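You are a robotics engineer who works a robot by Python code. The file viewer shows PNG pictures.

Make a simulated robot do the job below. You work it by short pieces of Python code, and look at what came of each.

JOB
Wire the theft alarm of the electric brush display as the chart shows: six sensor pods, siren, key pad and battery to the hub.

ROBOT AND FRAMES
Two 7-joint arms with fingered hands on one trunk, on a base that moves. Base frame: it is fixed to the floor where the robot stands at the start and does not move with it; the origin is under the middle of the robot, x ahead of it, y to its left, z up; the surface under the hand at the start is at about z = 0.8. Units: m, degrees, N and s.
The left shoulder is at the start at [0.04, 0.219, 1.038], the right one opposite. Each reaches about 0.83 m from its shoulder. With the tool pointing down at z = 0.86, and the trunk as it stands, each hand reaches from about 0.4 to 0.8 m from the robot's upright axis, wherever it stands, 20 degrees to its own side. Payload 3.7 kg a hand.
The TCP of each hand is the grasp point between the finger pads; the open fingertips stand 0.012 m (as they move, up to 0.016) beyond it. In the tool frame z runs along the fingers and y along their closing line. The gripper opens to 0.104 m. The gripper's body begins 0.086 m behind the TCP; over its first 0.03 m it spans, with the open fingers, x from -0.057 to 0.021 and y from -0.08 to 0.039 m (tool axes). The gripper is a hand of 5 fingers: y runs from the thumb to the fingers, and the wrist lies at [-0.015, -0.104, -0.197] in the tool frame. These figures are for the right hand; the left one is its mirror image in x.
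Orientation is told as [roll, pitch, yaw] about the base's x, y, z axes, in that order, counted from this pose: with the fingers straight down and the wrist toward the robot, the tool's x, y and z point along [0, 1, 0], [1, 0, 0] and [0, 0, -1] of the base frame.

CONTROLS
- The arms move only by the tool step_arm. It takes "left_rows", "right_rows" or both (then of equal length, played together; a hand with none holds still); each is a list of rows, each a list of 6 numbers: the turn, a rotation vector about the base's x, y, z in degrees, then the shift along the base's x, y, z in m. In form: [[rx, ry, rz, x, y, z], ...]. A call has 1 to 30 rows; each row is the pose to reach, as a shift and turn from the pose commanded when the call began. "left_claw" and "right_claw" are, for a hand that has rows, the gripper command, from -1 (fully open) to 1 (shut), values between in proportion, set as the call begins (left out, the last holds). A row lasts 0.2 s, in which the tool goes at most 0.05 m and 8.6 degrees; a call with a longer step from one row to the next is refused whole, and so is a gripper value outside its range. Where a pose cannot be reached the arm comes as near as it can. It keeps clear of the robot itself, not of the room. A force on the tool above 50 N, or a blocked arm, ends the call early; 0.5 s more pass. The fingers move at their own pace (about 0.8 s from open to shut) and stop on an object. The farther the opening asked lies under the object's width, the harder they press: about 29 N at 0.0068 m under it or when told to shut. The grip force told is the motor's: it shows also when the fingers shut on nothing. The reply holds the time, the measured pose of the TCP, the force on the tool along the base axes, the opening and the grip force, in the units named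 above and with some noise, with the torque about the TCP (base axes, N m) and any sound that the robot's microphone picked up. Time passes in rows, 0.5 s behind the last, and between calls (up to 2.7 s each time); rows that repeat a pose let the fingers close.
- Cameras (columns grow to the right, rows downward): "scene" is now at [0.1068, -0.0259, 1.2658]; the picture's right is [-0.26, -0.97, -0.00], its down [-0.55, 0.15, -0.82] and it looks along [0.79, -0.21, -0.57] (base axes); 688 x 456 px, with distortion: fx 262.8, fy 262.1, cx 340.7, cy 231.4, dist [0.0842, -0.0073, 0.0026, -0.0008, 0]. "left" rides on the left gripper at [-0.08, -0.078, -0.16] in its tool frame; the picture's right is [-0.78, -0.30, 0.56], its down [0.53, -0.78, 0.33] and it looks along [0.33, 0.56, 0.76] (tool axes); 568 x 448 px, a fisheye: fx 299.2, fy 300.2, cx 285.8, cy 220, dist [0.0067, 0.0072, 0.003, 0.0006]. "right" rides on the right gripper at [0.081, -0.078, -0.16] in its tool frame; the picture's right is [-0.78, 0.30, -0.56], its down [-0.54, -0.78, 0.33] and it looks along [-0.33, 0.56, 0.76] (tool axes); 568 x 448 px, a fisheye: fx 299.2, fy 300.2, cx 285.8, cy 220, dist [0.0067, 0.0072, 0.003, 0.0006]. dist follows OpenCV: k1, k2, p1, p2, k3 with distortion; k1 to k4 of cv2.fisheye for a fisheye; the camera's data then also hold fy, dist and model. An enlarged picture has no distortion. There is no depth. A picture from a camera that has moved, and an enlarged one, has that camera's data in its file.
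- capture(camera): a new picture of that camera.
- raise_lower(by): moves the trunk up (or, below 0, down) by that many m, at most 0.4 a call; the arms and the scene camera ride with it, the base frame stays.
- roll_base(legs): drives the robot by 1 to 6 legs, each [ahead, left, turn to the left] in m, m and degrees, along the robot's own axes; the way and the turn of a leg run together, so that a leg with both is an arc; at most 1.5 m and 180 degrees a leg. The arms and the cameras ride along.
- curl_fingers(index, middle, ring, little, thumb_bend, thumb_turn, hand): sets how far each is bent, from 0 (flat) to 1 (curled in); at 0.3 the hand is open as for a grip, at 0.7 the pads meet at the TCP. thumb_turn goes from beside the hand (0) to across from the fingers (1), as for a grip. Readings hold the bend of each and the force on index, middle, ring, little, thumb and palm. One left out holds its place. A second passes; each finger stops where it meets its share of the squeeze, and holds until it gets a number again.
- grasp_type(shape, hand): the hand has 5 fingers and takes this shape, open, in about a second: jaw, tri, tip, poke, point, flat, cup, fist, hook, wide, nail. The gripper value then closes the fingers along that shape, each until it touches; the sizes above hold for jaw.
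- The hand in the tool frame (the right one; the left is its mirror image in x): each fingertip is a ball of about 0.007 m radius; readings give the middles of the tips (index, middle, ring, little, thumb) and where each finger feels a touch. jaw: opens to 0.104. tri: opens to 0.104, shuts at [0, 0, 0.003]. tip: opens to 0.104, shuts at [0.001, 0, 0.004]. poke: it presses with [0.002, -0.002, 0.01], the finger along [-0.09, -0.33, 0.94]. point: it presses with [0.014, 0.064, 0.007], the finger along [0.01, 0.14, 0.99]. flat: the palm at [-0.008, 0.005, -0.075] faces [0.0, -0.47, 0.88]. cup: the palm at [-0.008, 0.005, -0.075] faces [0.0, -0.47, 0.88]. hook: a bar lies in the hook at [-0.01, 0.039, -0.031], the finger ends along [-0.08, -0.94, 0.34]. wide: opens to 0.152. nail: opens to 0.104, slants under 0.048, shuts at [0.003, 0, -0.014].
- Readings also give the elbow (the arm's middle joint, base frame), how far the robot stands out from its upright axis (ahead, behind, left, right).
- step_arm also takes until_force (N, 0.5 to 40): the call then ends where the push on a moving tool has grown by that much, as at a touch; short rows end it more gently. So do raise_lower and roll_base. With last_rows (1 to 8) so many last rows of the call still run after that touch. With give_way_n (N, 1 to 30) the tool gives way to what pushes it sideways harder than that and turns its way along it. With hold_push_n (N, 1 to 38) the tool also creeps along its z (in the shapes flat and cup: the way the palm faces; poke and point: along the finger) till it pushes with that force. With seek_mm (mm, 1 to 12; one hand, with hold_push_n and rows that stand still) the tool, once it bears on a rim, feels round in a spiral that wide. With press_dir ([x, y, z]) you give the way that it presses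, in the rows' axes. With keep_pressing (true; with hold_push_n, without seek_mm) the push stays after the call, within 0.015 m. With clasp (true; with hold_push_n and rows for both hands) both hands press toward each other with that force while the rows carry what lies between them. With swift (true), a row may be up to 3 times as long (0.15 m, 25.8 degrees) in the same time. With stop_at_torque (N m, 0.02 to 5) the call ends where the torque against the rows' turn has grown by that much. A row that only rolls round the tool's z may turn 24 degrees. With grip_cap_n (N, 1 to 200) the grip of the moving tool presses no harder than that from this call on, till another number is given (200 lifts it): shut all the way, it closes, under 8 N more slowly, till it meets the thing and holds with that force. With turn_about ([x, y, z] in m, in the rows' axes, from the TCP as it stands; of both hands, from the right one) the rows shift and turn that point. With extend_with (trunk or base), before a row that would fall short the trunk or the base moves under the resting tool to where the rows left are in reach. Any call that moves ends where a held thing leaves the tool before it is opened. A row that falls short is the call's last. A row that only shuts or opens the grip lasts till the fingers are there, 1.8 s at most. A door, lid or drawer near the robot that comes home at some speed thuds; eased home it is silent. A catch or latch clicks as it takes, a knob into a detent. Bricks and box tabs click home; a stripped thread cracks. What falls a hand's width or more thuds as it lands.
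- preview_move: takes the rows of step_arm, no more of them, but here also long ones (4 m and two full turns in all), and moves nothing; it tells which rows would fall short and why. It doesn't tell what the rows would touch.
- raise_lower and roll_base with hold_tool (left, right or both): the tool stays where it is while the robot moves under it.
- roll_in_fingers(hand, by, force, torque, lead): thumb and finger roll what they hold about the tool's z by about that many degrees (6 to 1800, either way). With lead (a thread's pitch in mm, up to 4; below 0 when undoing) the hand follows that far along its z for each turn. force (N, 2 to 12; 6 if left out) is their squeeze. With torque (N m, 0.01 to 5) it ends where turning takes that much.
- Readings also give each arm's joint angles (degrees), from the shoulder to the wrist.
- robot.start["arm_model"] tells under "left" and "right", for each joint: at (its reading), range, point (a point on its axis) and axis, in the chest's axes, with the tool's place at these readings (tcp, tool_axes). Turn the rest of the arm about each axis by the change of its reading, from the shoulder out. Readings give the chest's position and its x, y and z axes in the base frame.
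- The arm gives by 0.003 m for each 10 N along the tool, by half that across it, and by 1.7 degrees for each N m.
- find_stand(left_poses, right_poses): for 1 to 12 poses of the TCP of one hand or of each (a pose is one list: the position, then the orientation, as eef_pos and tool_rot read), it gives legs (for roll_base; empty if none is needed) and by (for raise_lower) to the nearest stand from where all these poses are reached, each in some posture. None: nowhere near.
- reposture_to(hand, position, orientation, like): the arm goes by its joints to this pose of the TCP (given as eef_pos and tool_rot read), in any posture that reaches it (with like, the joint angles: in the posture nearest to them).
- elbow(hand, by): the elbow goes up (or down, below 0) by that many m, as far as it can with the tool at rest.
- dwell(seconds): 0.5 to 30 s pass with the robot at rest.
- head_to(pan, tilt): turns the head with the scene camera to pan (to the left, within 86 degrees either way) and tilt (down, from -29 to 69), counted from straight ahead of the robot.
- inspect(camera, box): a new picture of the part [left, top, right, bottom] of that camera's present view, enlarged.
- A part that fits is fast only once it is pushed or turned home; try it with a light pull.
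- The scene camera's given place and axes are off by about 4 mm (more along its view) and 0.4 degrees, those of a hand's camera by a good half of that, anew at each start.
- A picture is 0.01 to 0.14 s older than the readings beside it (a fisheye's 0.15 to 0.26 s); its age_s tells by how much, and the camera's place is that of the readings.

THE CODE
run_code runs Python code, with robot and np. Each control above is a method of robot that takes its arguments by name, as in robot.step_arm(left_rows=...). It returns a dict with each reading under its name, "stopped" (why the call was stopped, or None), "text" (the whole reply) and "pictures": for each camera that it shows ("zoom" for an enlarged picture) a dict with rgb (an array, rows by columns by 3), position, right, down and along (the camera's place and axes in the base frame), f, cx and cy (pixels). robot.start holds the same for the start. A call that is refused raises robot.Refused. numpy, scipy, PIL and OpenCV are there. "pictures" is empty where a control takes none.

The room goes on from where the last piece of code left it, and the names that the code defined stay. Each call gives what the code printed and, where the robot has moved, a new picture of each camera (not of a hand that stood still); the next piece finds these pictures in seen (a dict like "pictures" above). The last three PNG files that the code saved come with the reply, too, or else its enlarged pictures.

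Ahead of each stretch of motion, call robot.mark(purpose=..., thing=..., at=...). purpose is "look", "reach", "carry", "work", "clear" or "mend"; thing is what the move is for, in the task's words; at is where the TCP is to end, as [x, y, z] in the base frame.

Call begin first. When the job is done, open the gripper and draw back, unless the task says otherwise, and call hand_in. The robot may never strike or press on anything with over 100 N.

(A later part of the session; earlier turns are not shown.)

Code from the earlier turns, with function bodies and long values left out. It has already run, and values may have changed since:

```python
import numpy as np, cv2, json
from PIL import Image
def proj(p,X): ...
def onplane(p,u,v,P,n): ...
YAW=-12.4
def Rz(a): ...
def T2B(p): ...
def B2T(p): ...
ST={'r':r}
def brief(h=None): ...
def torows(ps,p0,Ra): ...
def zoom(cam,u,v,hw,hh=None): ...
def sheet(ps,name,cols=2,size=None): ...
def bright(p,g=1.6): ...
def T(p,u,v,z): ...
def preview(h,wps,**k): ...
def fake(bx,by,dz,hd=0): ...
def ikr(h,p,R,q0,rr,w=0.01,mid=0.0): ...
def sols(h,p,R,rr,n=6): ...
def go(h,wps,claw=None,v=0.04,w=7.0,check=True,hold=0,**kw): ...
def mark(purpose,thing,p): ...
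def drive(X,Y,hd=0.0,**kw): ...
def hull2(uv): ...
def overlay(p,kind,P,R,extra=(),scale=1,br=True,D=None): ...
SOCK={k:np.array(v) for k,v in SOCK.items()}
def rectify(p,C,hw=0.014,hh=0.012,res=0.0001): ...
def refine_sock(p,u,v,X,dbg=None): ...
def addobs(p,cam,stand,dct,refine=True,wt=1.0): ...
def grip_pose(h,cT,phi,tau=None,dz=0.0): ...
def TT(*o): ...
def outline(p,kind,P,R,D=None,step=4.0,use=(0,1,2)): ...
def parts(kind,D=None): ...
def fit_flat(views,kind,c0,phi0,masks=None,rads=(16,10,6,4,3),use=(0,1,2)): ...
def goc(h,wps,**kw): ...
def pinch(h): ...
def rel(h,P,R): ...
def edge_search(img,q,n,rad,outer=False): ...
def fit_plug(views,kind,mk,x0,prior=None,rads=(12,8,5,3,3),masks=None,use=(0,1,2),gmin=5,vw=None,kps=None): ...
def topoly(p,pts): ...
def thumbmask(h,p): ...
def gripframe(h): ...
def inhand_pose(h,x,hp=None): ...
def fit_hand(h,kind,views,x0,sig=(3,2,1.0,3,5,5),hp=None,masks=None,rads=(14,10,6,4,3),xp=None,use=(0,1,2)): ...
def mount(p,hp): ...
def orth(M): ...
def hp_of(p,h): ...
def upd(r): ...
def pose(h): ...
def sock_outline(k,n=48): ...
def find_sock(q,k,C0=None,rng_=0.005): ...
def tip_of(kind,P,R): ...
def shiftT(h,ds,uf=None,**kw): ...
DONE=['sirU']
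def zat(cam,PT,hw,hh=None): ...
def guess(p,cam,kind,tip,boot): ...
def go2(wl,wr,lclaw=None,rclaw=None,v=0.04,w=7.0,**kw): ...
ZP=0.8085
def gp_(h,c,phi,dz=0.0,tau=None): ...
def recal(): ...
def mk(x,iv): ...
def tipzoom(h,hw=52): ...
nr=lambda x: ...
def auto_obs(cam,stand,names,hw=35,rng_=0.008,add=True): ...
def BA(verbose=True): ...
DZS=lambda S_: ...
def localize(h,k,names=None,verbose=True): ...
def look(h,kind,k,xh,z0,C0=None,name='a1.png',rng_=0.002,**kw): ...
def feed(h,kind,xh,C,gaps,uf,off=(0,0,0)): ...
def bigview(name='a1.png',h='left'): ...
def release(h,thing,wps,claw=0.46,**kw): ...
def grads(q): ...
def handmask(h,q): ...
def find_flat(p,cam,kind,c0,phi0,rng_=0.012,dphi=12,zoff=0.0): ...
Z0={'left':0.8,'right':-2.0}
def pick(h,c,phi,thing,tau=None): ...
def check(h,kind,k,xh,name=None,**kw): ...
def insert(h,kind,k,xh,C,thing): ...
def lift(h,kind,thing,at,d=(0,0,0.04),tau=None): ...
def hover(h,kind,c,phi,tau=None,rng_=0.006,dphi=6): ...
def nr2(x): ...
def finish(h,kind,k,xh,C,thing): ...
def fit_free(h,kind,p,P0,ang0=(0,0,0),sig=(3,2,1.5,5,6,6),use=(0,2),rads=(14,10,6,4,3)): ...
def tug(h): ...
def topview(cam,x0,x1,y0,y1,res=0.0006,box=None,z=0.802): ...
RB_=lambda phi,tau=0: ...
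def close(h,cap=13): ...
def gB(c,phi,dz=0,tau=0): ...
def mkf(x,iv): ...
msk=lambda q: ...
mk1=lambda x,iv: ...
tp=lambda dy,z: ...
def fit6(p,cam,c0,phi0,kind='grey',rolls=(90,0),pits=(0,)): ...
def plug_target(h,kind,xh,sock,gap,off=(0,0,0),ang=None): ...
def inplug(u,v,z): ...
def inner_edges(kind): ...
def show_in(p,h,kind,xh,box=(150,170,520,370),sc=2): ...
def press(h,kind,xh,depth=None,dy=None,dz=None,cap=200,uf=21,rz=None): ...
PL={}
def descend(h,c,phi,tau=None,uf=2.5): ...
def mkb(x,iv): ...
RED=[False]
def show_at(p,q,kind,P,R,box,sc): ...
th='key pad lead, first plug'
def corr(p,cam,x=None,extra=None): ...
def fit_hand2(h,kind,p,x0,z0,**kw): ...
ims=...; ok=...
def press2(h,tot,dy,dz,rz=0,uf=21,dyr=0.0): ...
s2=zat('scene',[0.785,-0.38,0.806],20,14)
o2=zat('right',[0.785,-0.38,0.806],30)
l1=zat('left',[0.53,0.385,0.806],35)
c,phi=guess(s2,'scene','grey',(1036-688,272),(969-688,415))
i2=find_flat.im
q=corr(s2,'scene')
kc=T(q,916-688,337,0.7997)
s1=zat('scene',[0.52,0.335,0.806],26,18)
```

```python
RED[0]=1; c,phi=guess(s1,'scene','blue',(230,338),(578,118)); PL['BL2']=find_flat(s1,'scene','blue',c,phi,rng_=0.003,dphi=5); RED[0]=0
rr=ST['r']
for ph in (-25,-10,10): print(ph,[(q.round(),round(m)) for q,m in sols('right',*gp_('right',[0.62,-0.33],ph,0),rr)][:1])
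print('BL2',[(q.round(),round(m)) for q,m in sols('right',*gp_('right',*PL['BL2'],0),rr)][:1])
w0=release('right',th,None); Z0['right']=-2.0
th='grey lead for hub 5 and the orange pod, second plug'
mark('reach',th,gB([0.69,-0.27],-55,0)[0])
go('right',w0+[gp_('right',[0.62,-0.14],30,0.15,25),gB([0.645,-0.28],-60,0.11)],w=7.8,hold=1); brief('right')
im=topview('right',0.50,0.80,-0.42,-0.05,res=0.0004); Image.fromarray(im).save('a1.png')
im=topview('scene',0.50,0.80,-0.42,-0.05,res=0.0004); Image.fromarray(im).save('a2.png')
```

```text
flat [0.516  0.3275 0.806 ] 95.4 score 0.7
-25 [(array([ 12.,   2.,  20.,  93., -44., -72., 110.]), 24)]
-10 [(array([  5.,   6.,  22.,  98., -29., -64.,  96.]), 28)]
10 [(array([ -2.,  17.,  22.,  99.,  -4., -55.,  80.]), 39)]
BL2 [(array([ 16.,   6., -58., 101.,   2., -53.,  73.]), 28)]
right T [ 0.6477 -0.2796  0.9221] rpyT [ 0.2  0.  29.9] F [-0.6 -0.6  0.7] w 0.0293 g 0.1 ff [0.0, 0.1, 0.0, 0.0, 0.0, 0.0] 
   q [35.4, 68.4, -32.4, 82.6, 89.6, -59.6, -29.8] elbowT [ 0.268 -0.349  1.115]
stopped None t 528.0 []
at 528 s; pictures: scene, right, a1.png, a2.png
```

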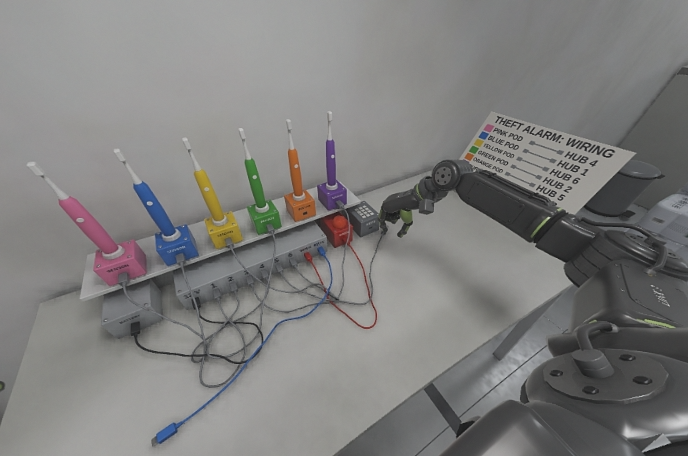

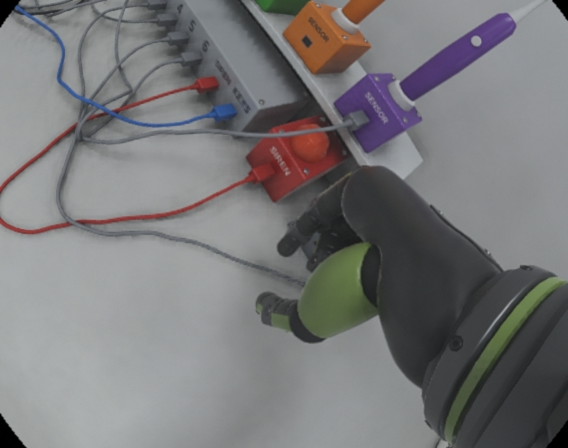

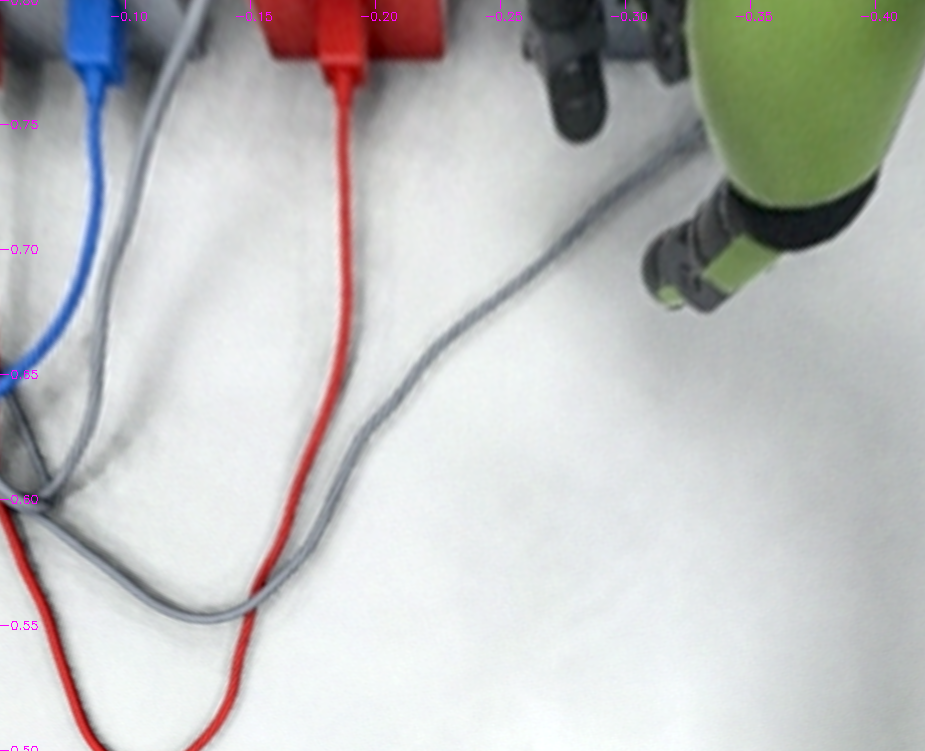

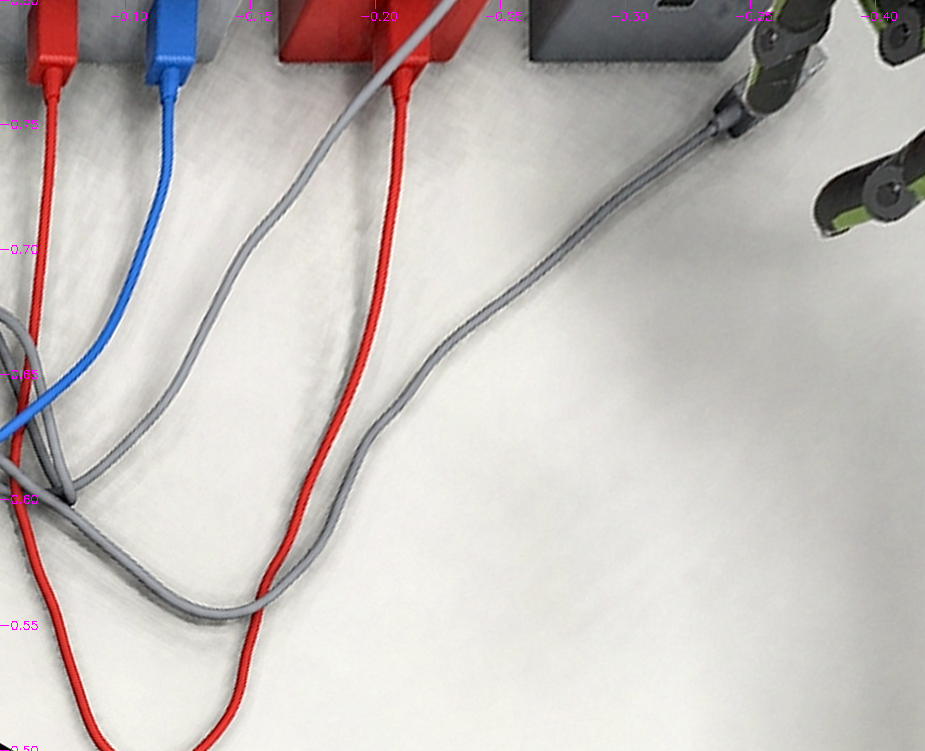

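```python
c,phi=PL['RB2']; Pc=c-Rz(phi)@[0.033,0,0]; print(Pc)
mark('reach',th,gp_('right',Pc,-30,0)[0])
go('right',[gp_('right',[0.66,-0.31],20,0.10,30),gp_('right',Pc+[-0.025,0,0],-30,0.055),gp_('right',Pc,-30,0.02)],claw=0.58,w=7.8,hold=1); brief('right')
o1=zoom('right',262,280,62); c,phi=find_flat(o1,'right','grey',c,phi,rng_=0.004,dphi=4); Pc=c-Rz(phi)@[0.033,0,0]
q=corr(o1,'right'); im=overlay(q,'grey',T2B(c),Rz(YAW+phi),extra=[(T2B(Pc),(255,0,0))]); Image.fromarray(im).save('a1.png')
```

```text
[ 0.7395 -0.3243  0.806 ]
right T [ 0.7355 -0.3238  0.8329] rpyT [  39.9    0.1 -120.1] F [ 0.  -0.5  1.1] w 0.0208 g 0.2 ff [0.1, 0.0, 0.1, 0.1, 0.1, 0.0] 
   q [39.8, 28.6, -31.7, 60.1, -11.8, -88.1, 145.4] elbowT [ 0.377 -0.199  1.   ]
stopped None t 533.3 []
flat [ 0.7585 -0.3505  0.806 ] -57.9 score 0.31
at 533 s; pictures: scene, right, a1.png
```

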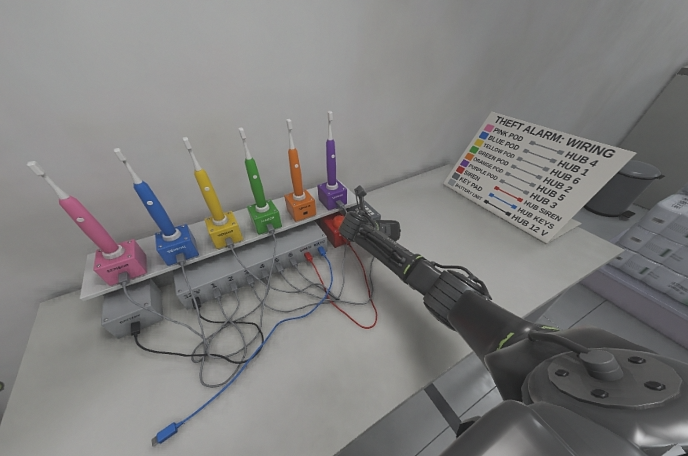

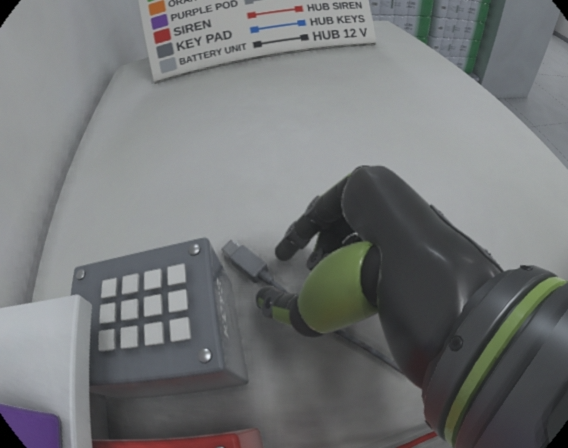

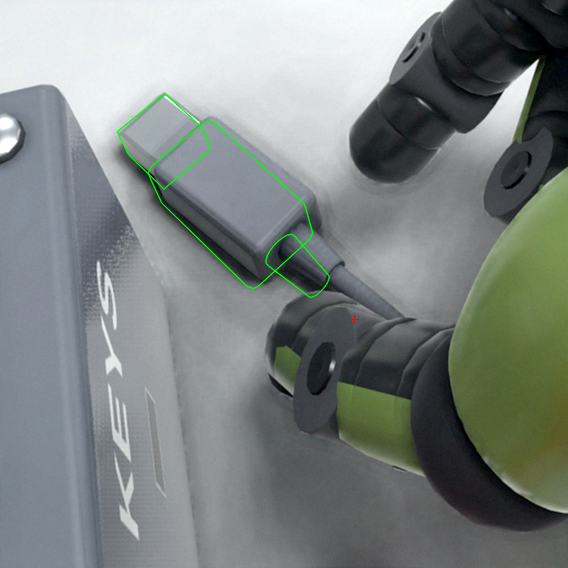

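```python
Pc=T(q,352,286,0.806); print(Pc)
r=descend('right',Pc,-34)
upd(robot.step_arm(right_rows=[[0]*6]*2,right_claw=0.99,grip_cap_n=6)); brief('right'); print(ST['r']['right_touch'],ST['r']['right_fingertips'])
Image.fromarray(bright(zoom('right',255,265,62))).save('a1.png')
```

```text
[ 0.7401 -0.3287  0.806 ]
right T [ 0.738  -0.3271  0.8123] rpyT [  40.4   -0.  -123.7] F [-0.8  0.   1.7] w 0.0217 g 0.0 ff [0.1, 0.0, 0.0, 0.0, 1.6, 0.0] 
   q [42.0, 25.1, -31.9, 51.1, -14.0, -85.6, 149.4] elbowT [ 0.394 -0.183  1.001]
stopped stopped in row 7 (right hand): the force on the tool changed by as much as was asked; the commanded pose now lies on the row's line, as far along as the tool got t 535.4 []
pinch [ 0.7402 -0.3285  0.8093] [None, None, None, None, [-0.0043, -0.0202, 0.0125]]
right T [ 0.7396 -0.3251  0.8119] rpyT [  40.3   -0.  -123.7] F [0.2 0.  2.1] w 0.0 g 4.9 ff [0.6, 0.1, 0.1, 0.1, 2.3, 0.0] 
   q [42.0, 25.0, -32.0, 51.1, -14.1, -85.6, 149.5] elbowT [ 0.394 -0.183  1.001]
stopped None t 536.9 []
[[0.0031, 0.0053, 0.009], None, None, None, [-0.0029, -0.0065, 0.0119]] [[0.0011, 0.0086, 0.0045], [-0.0096, -0.0044, -0.0473], [-0.0254, -0.0069, -0.0552], [-0.0363, -0.0087, -0.0622], [0.0023, -0.006, 0.0041]]
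at 537 s; pictures: scene, right, a1.png
```

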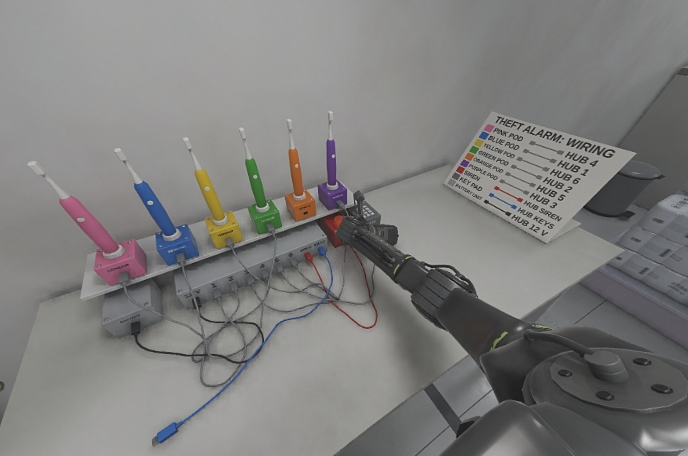

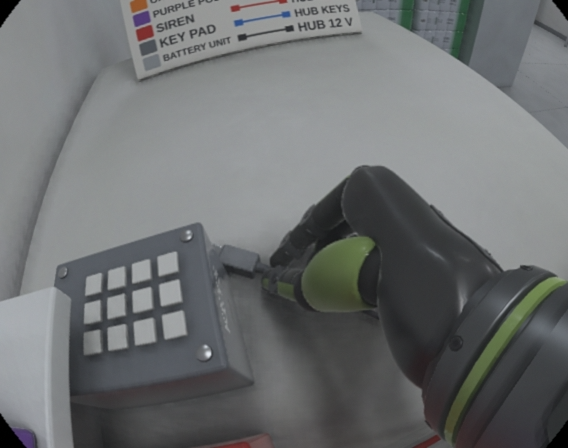

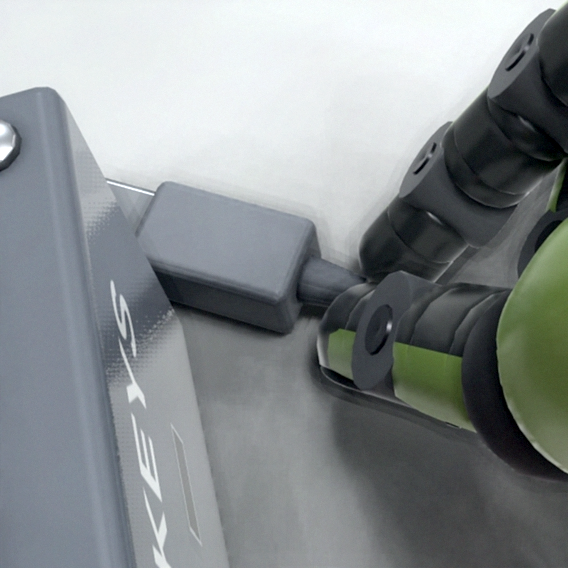

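```python
z_=pinch('right')[2]-ZP+0.0003
mark('carry',th,gp_('right',[0.635,-0.375],-10,0)[0])
go('right',[gp_('right',[0.715,-0.355],-34,z_),gp_('right',[0.675,-0.372],-22,z_),gp_('right',[0.635,-0.375],-8,z_)],v=0.016,hold=1); brief('right'); print(ST['r']['right_touch'])
Image.fromarray(bright(zoom('right',255,265,62))).save('a1.png')
```

```text
right T [ 0.6295 -0.3764  0.8132] rpyT [ 39.8  -0.1 -98.2] F [ 1.3 -0.4  0.1] w 0.0 g 3.3 ff [0.9, 0.0, 0.0, 0.0, 0.3, 0.0] 
   q [7.9, 54.3, -23.4, 91.3, 0.2, -70.0, 142.0] elbowT [ 0.226 -0.314  1.025]
stopped None t 539.6 []
[[0.0026, 0.0032, 0.0092], None, None, None, None]
at 540 s; pictures: scene, right, a1.png
```

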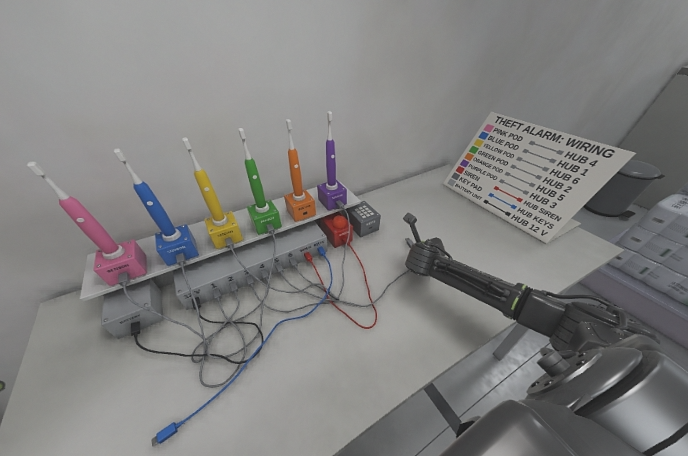

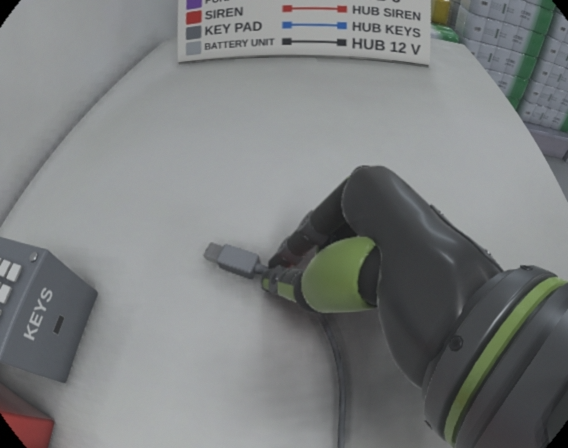

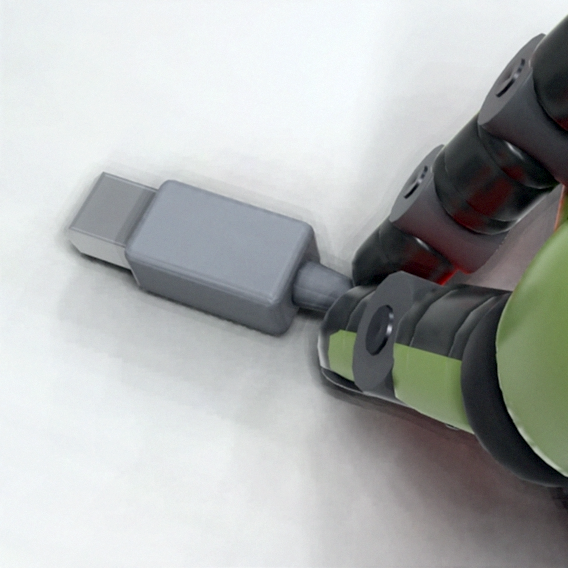

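```python
o1=zoom('right',255,265,62); c,phi=guess(o1,'right','grey',(85,210),(352,297)); c,phi=find_flat(o1,'right','grey',c,phi,rng_=0.004,dphi=6)
mark('reach',th,gp_('right',c,phi,0)[0])
p0,Ra=pose('right')
go('right',[(p0+[0,0,0.002],Ra),(p0+[0,0,0.012],Ra),gp_('right',c,phi,0.022)],claw=0.46,v=0.012,hold=1,grip_cap_n=13); brief('right')
o1=zoom('right',272,288,62); c,phi=find_flat(o1,'right','grey',c,phi,rng_=0.008,dphi=14); Image.fromarray(find_flat.im).save('a1.png')
```

```text
flat [ 0.6617 -0.3852  0.806 ] -12.3 score 0.38
right T [ 0.6587 -0.3841  0.8316] rpyT [  39.7   -0.1 -102. ] F [-0.5 -0.2  0. ] w 0.0299 g 0.1 ff [0.0, 0.1, 0.0, 0.1, 0.0, 0.0] 
   q [16.0, 50.3, -23.7, 86.0, 0.1, -74.0, 138.0] elbowT [ 0.26  -0.299  1.01 ]
stopped None t 541.1 []
flat [ 0.6535 -0.3873  0.806 ] -2.8 score 0.05
at 541 s; pictures: scene, right, a1.png
```

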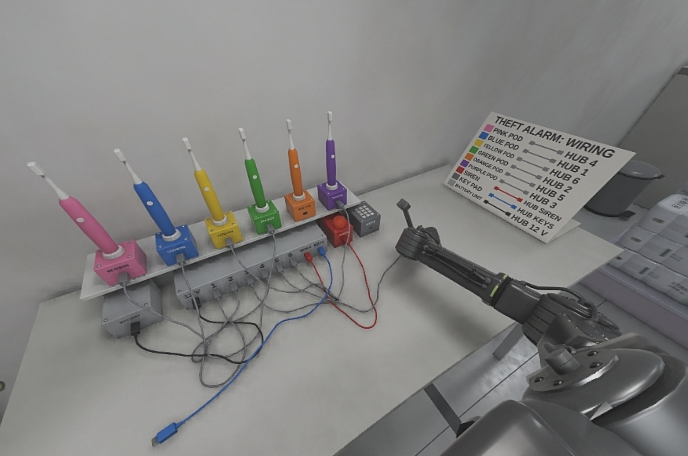

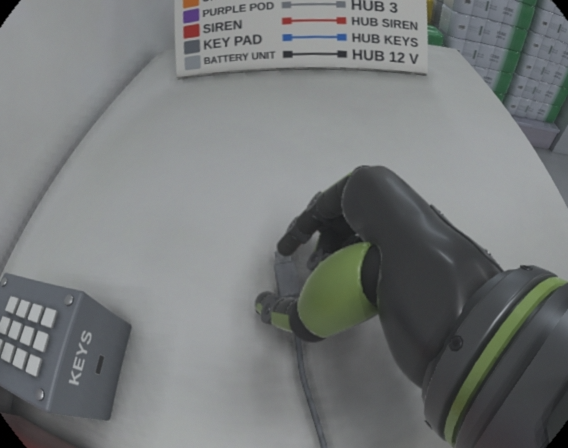

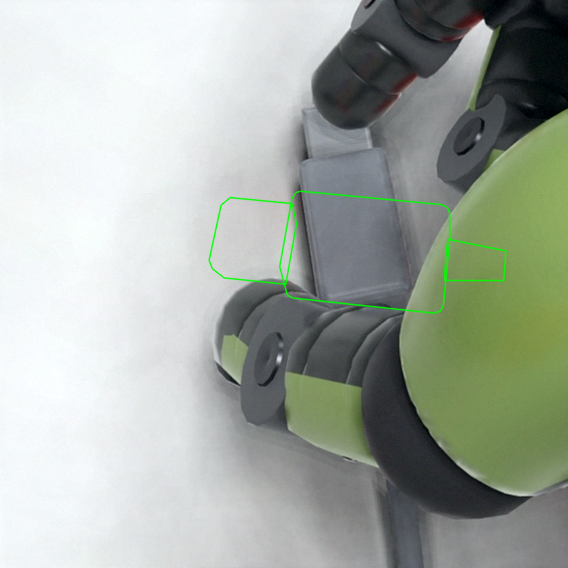

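```python
c,phi=guess(o1,'right','grey',(335,108),(378,372)); c,phi=find_flat(o1,'right','grey',c,phi,rng_=0.006,dphi=8); Image.fromarray(find_flat.im).save('a1.png'); PL['RB2']=(c,phi)
rr=ST['r']
for tau in (40,32):
    q=np.array(rr['right_joint angles'])
    for ph in np.linspace(-12,phi,5):
        q,e,mg=ikr('right',*gp_('right',c,ph,0.02,tau),q,rr,mid=1.0)
    print(tau,q.round(),round(e,1),round(mg),[(q.round(),round(m)) for q,m in sols('right',*gp_('right',c,phi,0,tau),rr)])
    preview('right',[gp_('right',c,ph,0.03,tau) for ph in np.linspace(-20,phi,6)]+[gp_('right',c,phi,0,tau)])
```

```text
flat [ 0.6584 -0.3965  0.806 ] -85.1 score 0.18
40 [ 64.  14.  51.  10. -89. -90. 171.] 20.3 0 []
right hand would fall short: row 6, 7 (row 6: joint 4, 7 at its end (1 is at the shoulder); short by 0.002 m and 10.0 degrees; the last pose is in reach with the trunk moved by -0.15 m; with extend_with the robot looks for a place from which the rows are in reach)
32 [ 66.  17.  35.   8. -67. -92. 167.] 21.3 4 []
right hand would fall short: row 6, 7 (row 6: the arm is stretched; short by 0.001 m and 12.0 degrees; the last pose is in reach with the trunk moved by -0.2 m; with extend_with the robot looks for a place from which the rows are in reach)
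at 541 s; pictures: scene, a1.png
```

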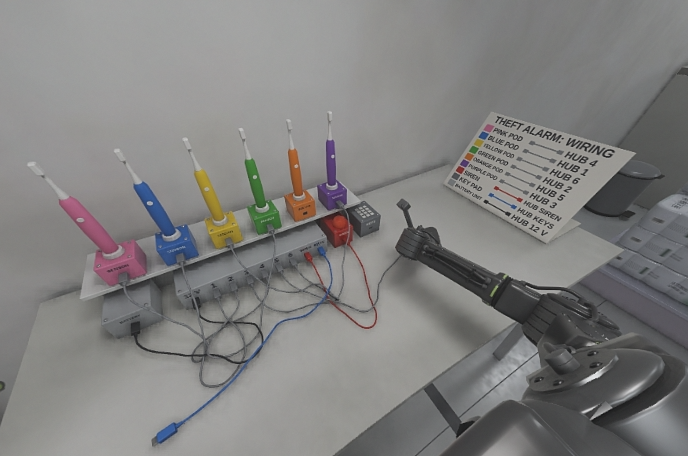

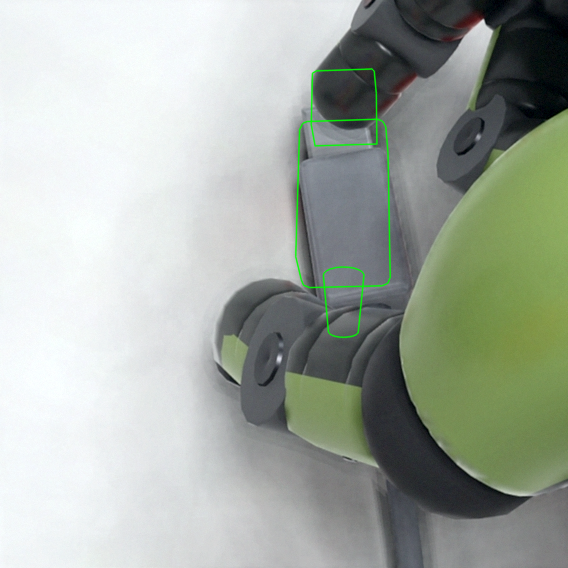

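```python
th='key pad lead, second plug'; c,phi=PL['BL2']
mark('reach',th,gp_('right',c,phi,0)[0])
p0,Ra=pose('right')
go('right',[(p0+T2B([-0.01,0.01,0.05]),Ra),gp_('right',[0.58,-0.15],35,0.15),gp_('right',[0.53,0.15],80,0.12),gp_('right',c,phi,0.055),gp_('right',c,phi,0.022)],v=0.045,hold=1); brief('right')
RED[0]=2; c,phi=hover('right','blue',c,phi,rng_=0.004); RED[0]=0; Image.fromarray(find_flat.im).save('a1.png')
```

```text
right T [0.5188 0.3236 0.8324] rpyT [40.3  0.3  5.2] F [-1.  -0.  -0.3] w 0.0299 g 0.0 ff [0.0, 0.1, 0.0, 0.0, 0.0, 0.1] 
   q [27.0, 10.7, -68.4, 103.2, 4.2, -55.8, 86.8] elbowT [ 0.33  -0.101  0.931]
stopped None t 546.7 []
flat [0.5167 0.3254 0.806 ] 95.4 score 0.3
at 547 s; pictures: scene, right, a1.png
```

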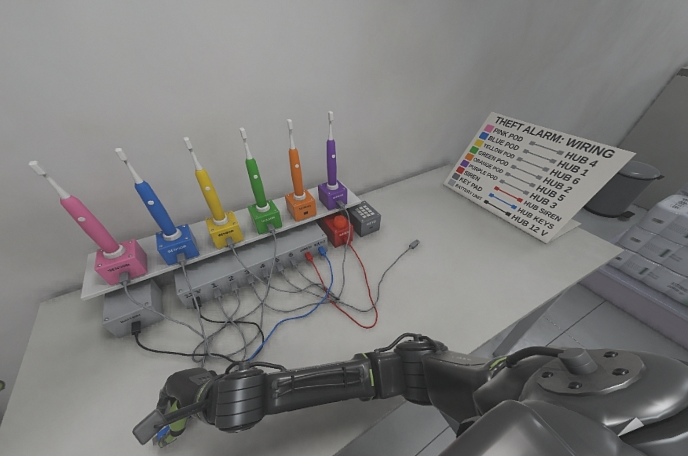

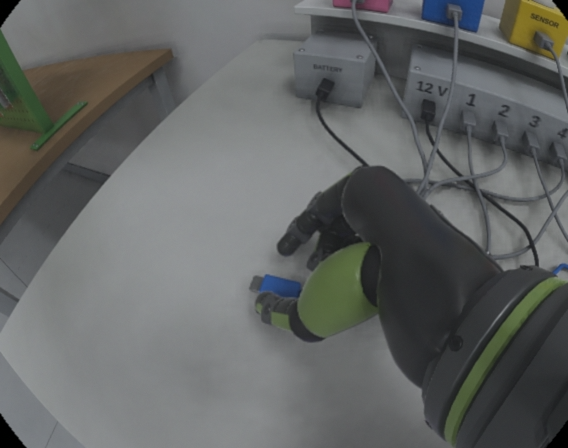

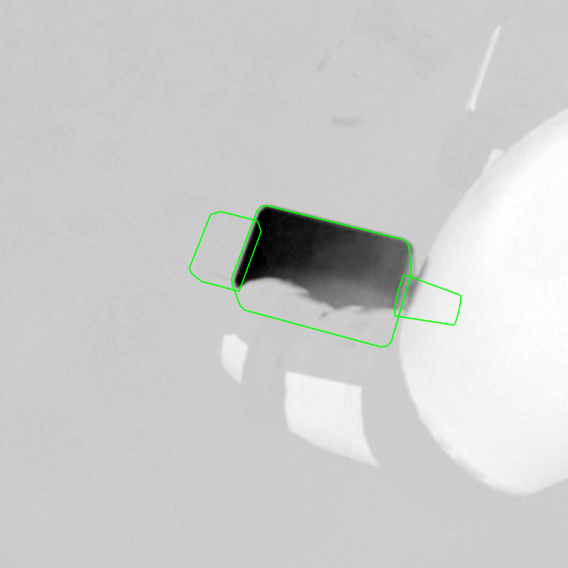

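```python
S_=SOCK['keyU']; c_=c-Rz(phi)@[0.0015,0,0]; p0,Ra=pose('right')
r=upd(robot.step_arm(right_rows=torows([gp_('right',c_,phi,z_) for z_ in (0.012,0.006,0.003,0.0014,0.0014)],p0,Ra),until_force=2.5)); brief('right'); print(pinch('right'))
close('right')
xh=lift('right','blue',th,T2B([0.757,S_[1],0.835]),d=(0.0,-0.04,0.06))
x_,im,_=fit_hand2('right','blue',tipzoom('right'),xh,-2.0,ssc=0.05,sig=(2,2,0.05,0.3,3,3))
sheet([show_in(tipzoom('right'),'right','blue',x_,box=(150,160,520,400),sc=2.5)],'a1.png',cols=1)
```

```text
right T [0.5159 0.3227 0.8143] rpyT [39.9 -0.1  5.2] F [ 0.9 -0.3 -0.6] w 0.0299 g 0.1 ff [0.1, 0.0, 0.0, 0.0, 0.0, 0.1] 
   q [25.4, 11.0, -68.8, 101.4, 2.2, -53.3, 86.9] elbowT [ 0.324 -0.098  0.927]
stopped None t 548.1 []
[0.5157 0.3252 0.8113]
closed w 0.015 g 12.7 [10.3, 0.0, 0.0, 0.0, 10.2, 0.1] [[0.0002, 0.0109, 0.0031], None, None, None, [0.0004, -0.0048, 0.0031]]
right T [0.5156 0.283  0.8742] rpyT [39.9 -0.2  5.2] F [ 0.1  0.1 -0.2] w 0.0143 g 13.2 ff [10.9, 0.1, 0.0, 0.0, 11.0, 0.0] 
   q [28.9, 17.5, -65.8, 114.7, 9.4, -62.0, 85.7] elbowT [ 0.336 -0.136  0.944]
stopped None t 551.1 []
in hand [-0.34 -1.33 -2.01  0.02  0.46  2.53] sc -1.51 tip [22.48 -0.33 -2.19] res 0.27 [71] 
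in hand [-0.35 -1.32 -2.    0.02  0.59  2.47] sc -1.46 tip [22.48 -0.34 -2.24] res 0.24 [73]
at 551 s; pictures: scene, right, a1.png
```

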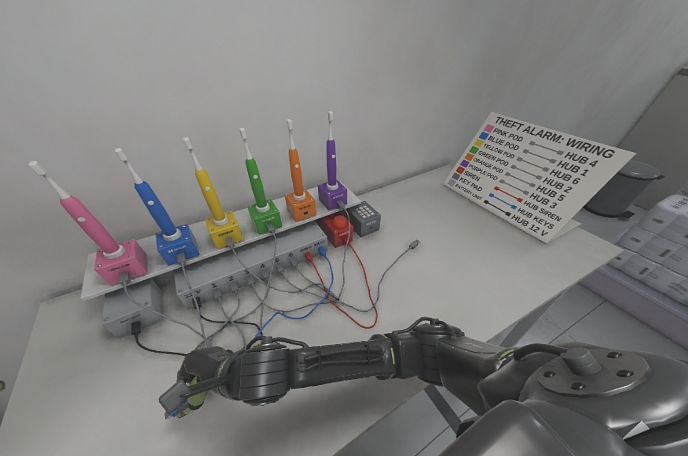

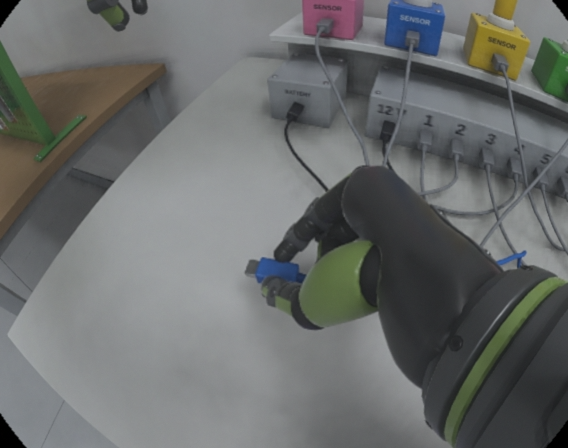

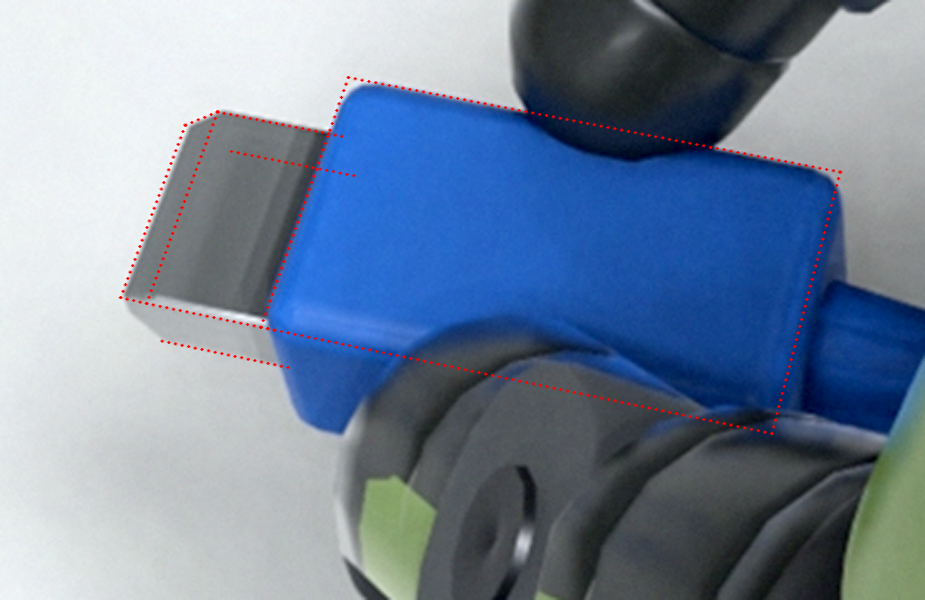

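```python
c_=np.array([0.5157,0.318]); mark('mend',th,gp_('right',c_,phi,0)[0])
go('right',[gp_('right',c_,phi,0.015),gp_('right',c_,phi,0.0022)],v=0.025); print(pinch('right'))
upd(robot.step_arm(right_rows=[[0]*6],right_claw=0.5))
r=upd(robot.step_arm(right_rows=[[0,0,0]+[float(t) for t in T2B([0.001,0,z_])] for z_ in (-0.001,-0.002,-0.003,-0.004,-0.0034)],until_force=2,last_rows=1)); brief('right'); print(pinch('right'))
o1=tipzoom('right'); RED[0]=2; c,phi=find_flat(o1,'right','blue',c_,phi,rng_=0.005,dphi=10); RED[0]=0
print('plug in pinch frame',(Rz(-phi)@(c-pinch('right'))).round(4)); Image.fromarray(bright(o1)).save('a1.png')
```

```text
[0.5154 0.3175 0.8113]
right T [0.5169 0.3148 0.813 ] rpyT [40.   0.   5.2] F [ 0.5 -0.1  1.1] w 0.0268 g 0.1 ff [0.0, 0.0, 0.0, 0.1, 1.2, 0.0] 
   q [25.3, 12.4, -68.7, 101.9, 2.7, -52.5, 86.9] elbowT [ 0.321 -0.107  0.925]
stopped None t 556.0 []
[0.5167 0.3173 0.8099]
flat [0.5192 0.319  0.806 ] 97.4 score 0.66
plug in pinch frame [ 0.0013 -0.0027 -0.0039]
at 556 s; pictures: scene, right, a1.png
```

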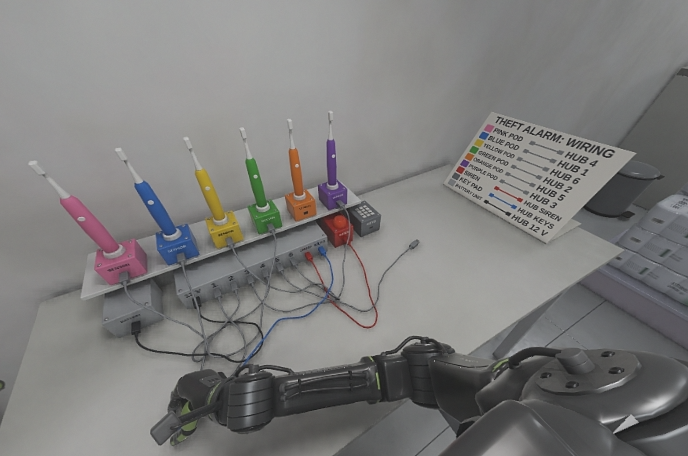

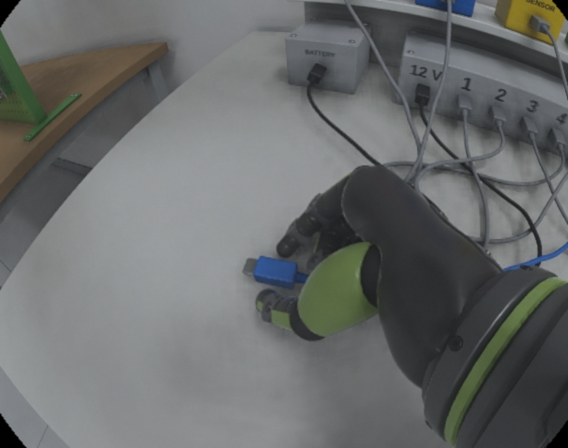

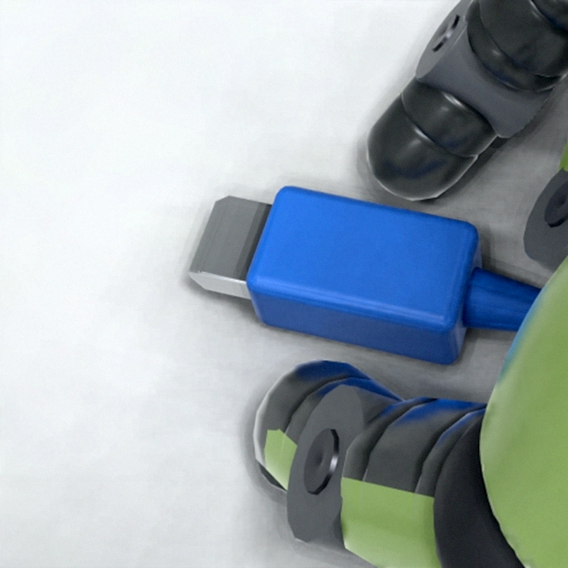

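```python
shiftT('right',[Rz(phi)@[0,-0.0018,0.0003]])
close('right')
xh=lift('right','blue',th,T2B([0.757,S_[1],0.835]),d=(0.0,-0.04,0.06))
x_,im,_=fit_hand2('right','blue',tipzoom('right'),xh,-2.0,ssc=0.05,sig=(2,2,0.05,0.3,3,3))
sheet([show_in(tipzoom('right'),'right','blue',x_,box=(150,160,520,400),sc=2.5)],'a1.png',cols=1)
```

```text
right T [0.5194 0.3143 0.813 ] rpyT [39.8 -0.1  5.3] F [-0.1 -0.5  0. ] w 0.0272 g 0.0 ff [0.1, 0.0, 0.0, 0.1, 0.1, 0.0] 
   q [25.6, 12.2, -68.6, 101.7, 3.0, -52.5, 86.8] elbowT [ 0.323 -0.108  0.928]
stopped None t 556.7 []
closed w 0.0115 g 13.0 [12.2, 0.1, 0.0, 0.1, 12.2, 0.1] [[0.0008, 0.0078, 0.004], None, None, None, [0.0004, -0.0074, 0.0021]]
right T [0.5199 0.2752 0.8731] rpyT [39.9 -0.1  5.2] F [0.3 0.4 0.1] w 0.012 g 13.0 ff [12.1, 0.0, 0.1, 0.0, 12.1, 0.0] 
   q [29.2, 18.9, -65.5, 115.0, 10.3, -61.2, 85.5] elbowT [ 0.336 -0.145  0.94 ]
stopped None t 559.7 []
in hand [ 0.64  0.11 -2.01 -0.07  1.35  1.67] sc -0.02 tip [23.48  0.78 -2.55] res 0.19 [75] 
in hand [ 0.65  0.11 -2.   -0.09  1.33  1.72] sc -0.04 tip [23.48  0.8  -2.53] res 0.16 [76]
at 560 s; pictures: scene, right, a1.png
```

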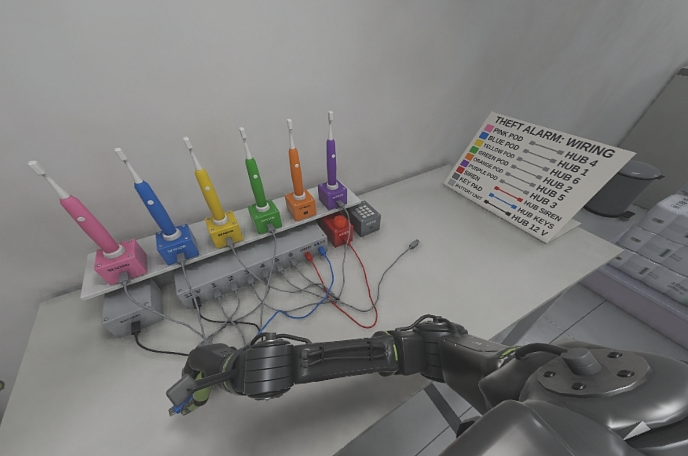

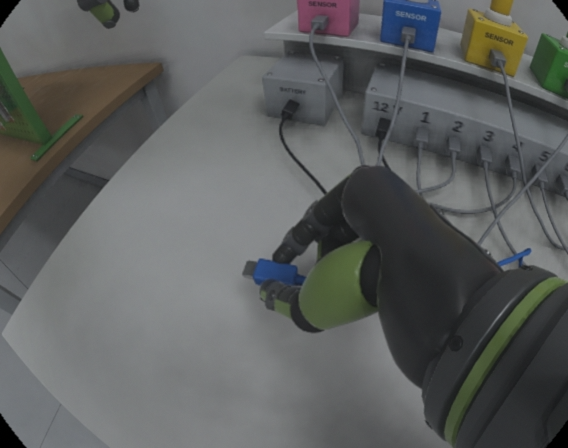

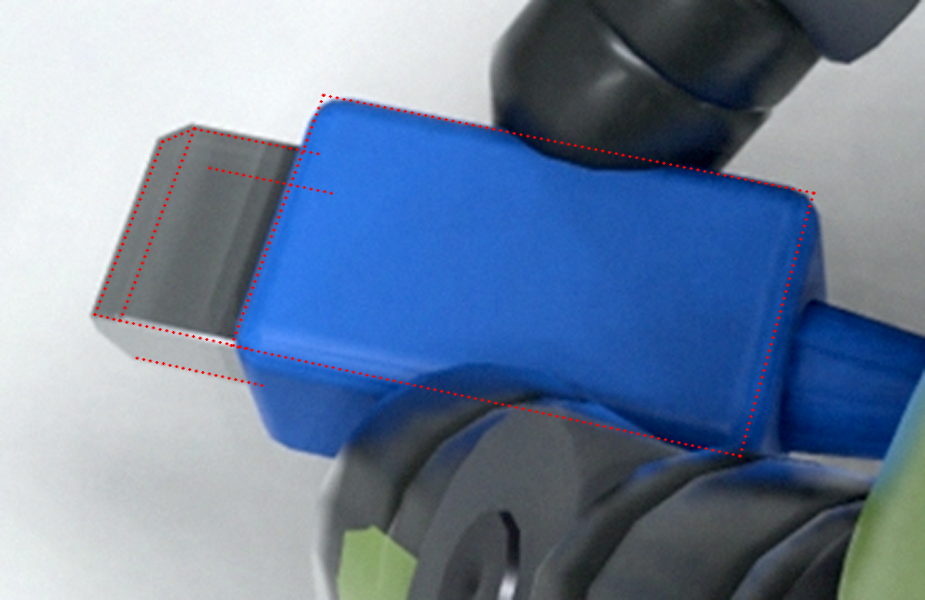

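```python
RB2g=(np.array([0.655,-0.39,0.806]),-78)
rr=fake(0.14,-0.2,0.16); x0=np.array([0,0,0.5,0,0,0])
print([(q.round(),round(m)) for q,m in sols('right',*plug_target('right','blue',xh,S_,-0.018),rr)][:1])
print([(q.round(),round(m)) for q,m in sols('left',*gp_('left',*RB2g,0),rr)][:1],[(q.round(),round(m)) for q,m in sols('left',*plug_target('left','grey',x0,SOCK['orange'],-0.02),rr)][:1])
go('right',[gp_('right',[0.53,0.18],75,0.115),gp_('right',[0.56,0.06],45,0.125)]); brief('right')
drive(0.14,-0.2)
```

```text
[(array([ 38.,  -9., -36.,  60., -37., -91., 138.]), 13)]
[(array([ 37.,  -4., -65.,  73.,  -2., -52.,  99.]), 18)] [(array([ 55.,  -7., -40.,  55., -24., -96., 132.]), 15)]
right T [0.559  0.0568 0.9379] rpyT [ 40.3   0.2 -44.6] F [-0.1 -0.2 -0.5] w 0.012 g 12.8 ff [12.0, 0.1, 0.0, 0.0, 12.2, 0.1] 
   q [17.5, 30.4, -46.8, 138.2, -9.4, -96.1, 110.2] elbowT [ 0.279 -0.207  0.944]
stopped None t 562.0 []
base [ 0.1363 -0.194  -0.2   ] None
at 565 s; pictures: scene, right, left
```

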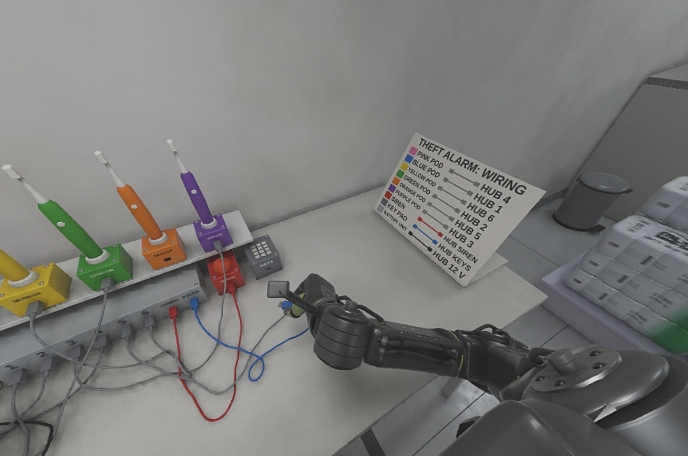

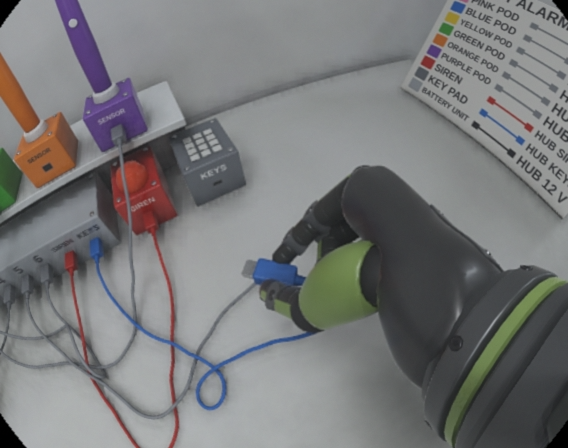

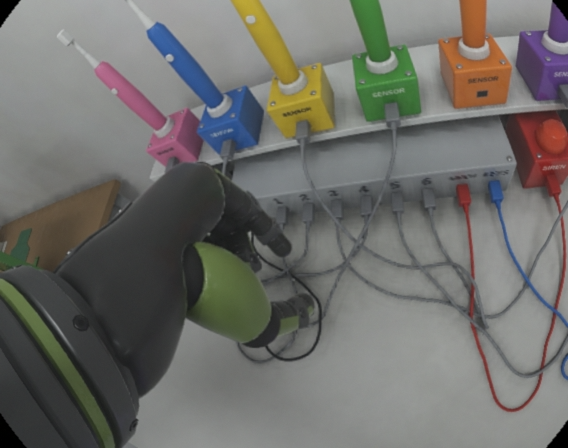

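```python
p=tipzoom('right'); xh,im,_=fit_hand2('right','blue',p,xh,Z0['right'])
wps=[plug_target('right','blue',xh,S_,0.10,off=(0,-0.005,0.05),ang=(0,0,15)),plug_target('right','blue',xh,S_,0.04,off=(0,0,0.008)),plug_target('right','blue',xh,S_,0.008)]
preview('right',wps+[plug_target('right','blue',xh,S_,-0.018)])
go('right',wps,hold=2); brief('right')
xh0=xh.copy(); xh,C=check('right','blue','keyU',xh,name=None)
q=corr(look.p,'right'); im=bright(look.p).copy(); cv2.polylines(im,[(proj(q,(C+sock_outline('keyU'))@Rz(YAW).T)*16).astype('int32')],True,(0,255,255),1,cv2.LINE_AA,4)
sheet([im,show_in(look.p,'right','blue',xh,box=(110,150,500,400),sc=2)],'a1.png')
```

```text
in hand [ 0.95  0.07 -2.04 -0.02 -0.18  1.42] sc -0.09 tip [23.8   0.64 -1.97] res 0.21 [82] 
every row is in reach
right T [ 0.7383 -0.2975  0.8376] rpyT [ 40.   -0.  -91.3] F [ 0.3 -0.3 -0.2] w 0.0121 g 13.2 ff [12.0, 0.0, 0.0, 0.0, 12.0, 0.0] 
   q [37.0, -1.6, -46.2, 69.6, -27.8, -97.7, 141.4] elbowT [ 0.382 -0.387  0.961]
stopped None t 567.8 []
loc ['keyU'] ex [-0.2  -0.77  0.34 -0.03  0.   -0.01] sd [0.65 0.85 1.33] maxres 0.0 C [ 0.7728 -0.2993  0.8314]
in hand [ 0.87  0.13 -2.02  0.01  1.15  1.32] sc -0.03 tip [23.71  0.66 -2.48] res 0.27 [72] 
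socket [ 0.7728 -0.2993  0.8314] score 0.85 | tip-socket mm [-8.21  1.86  0.74] ang [-0.   1.1  0. ]
at 568 s; pictures: scene, right, a1.png
```

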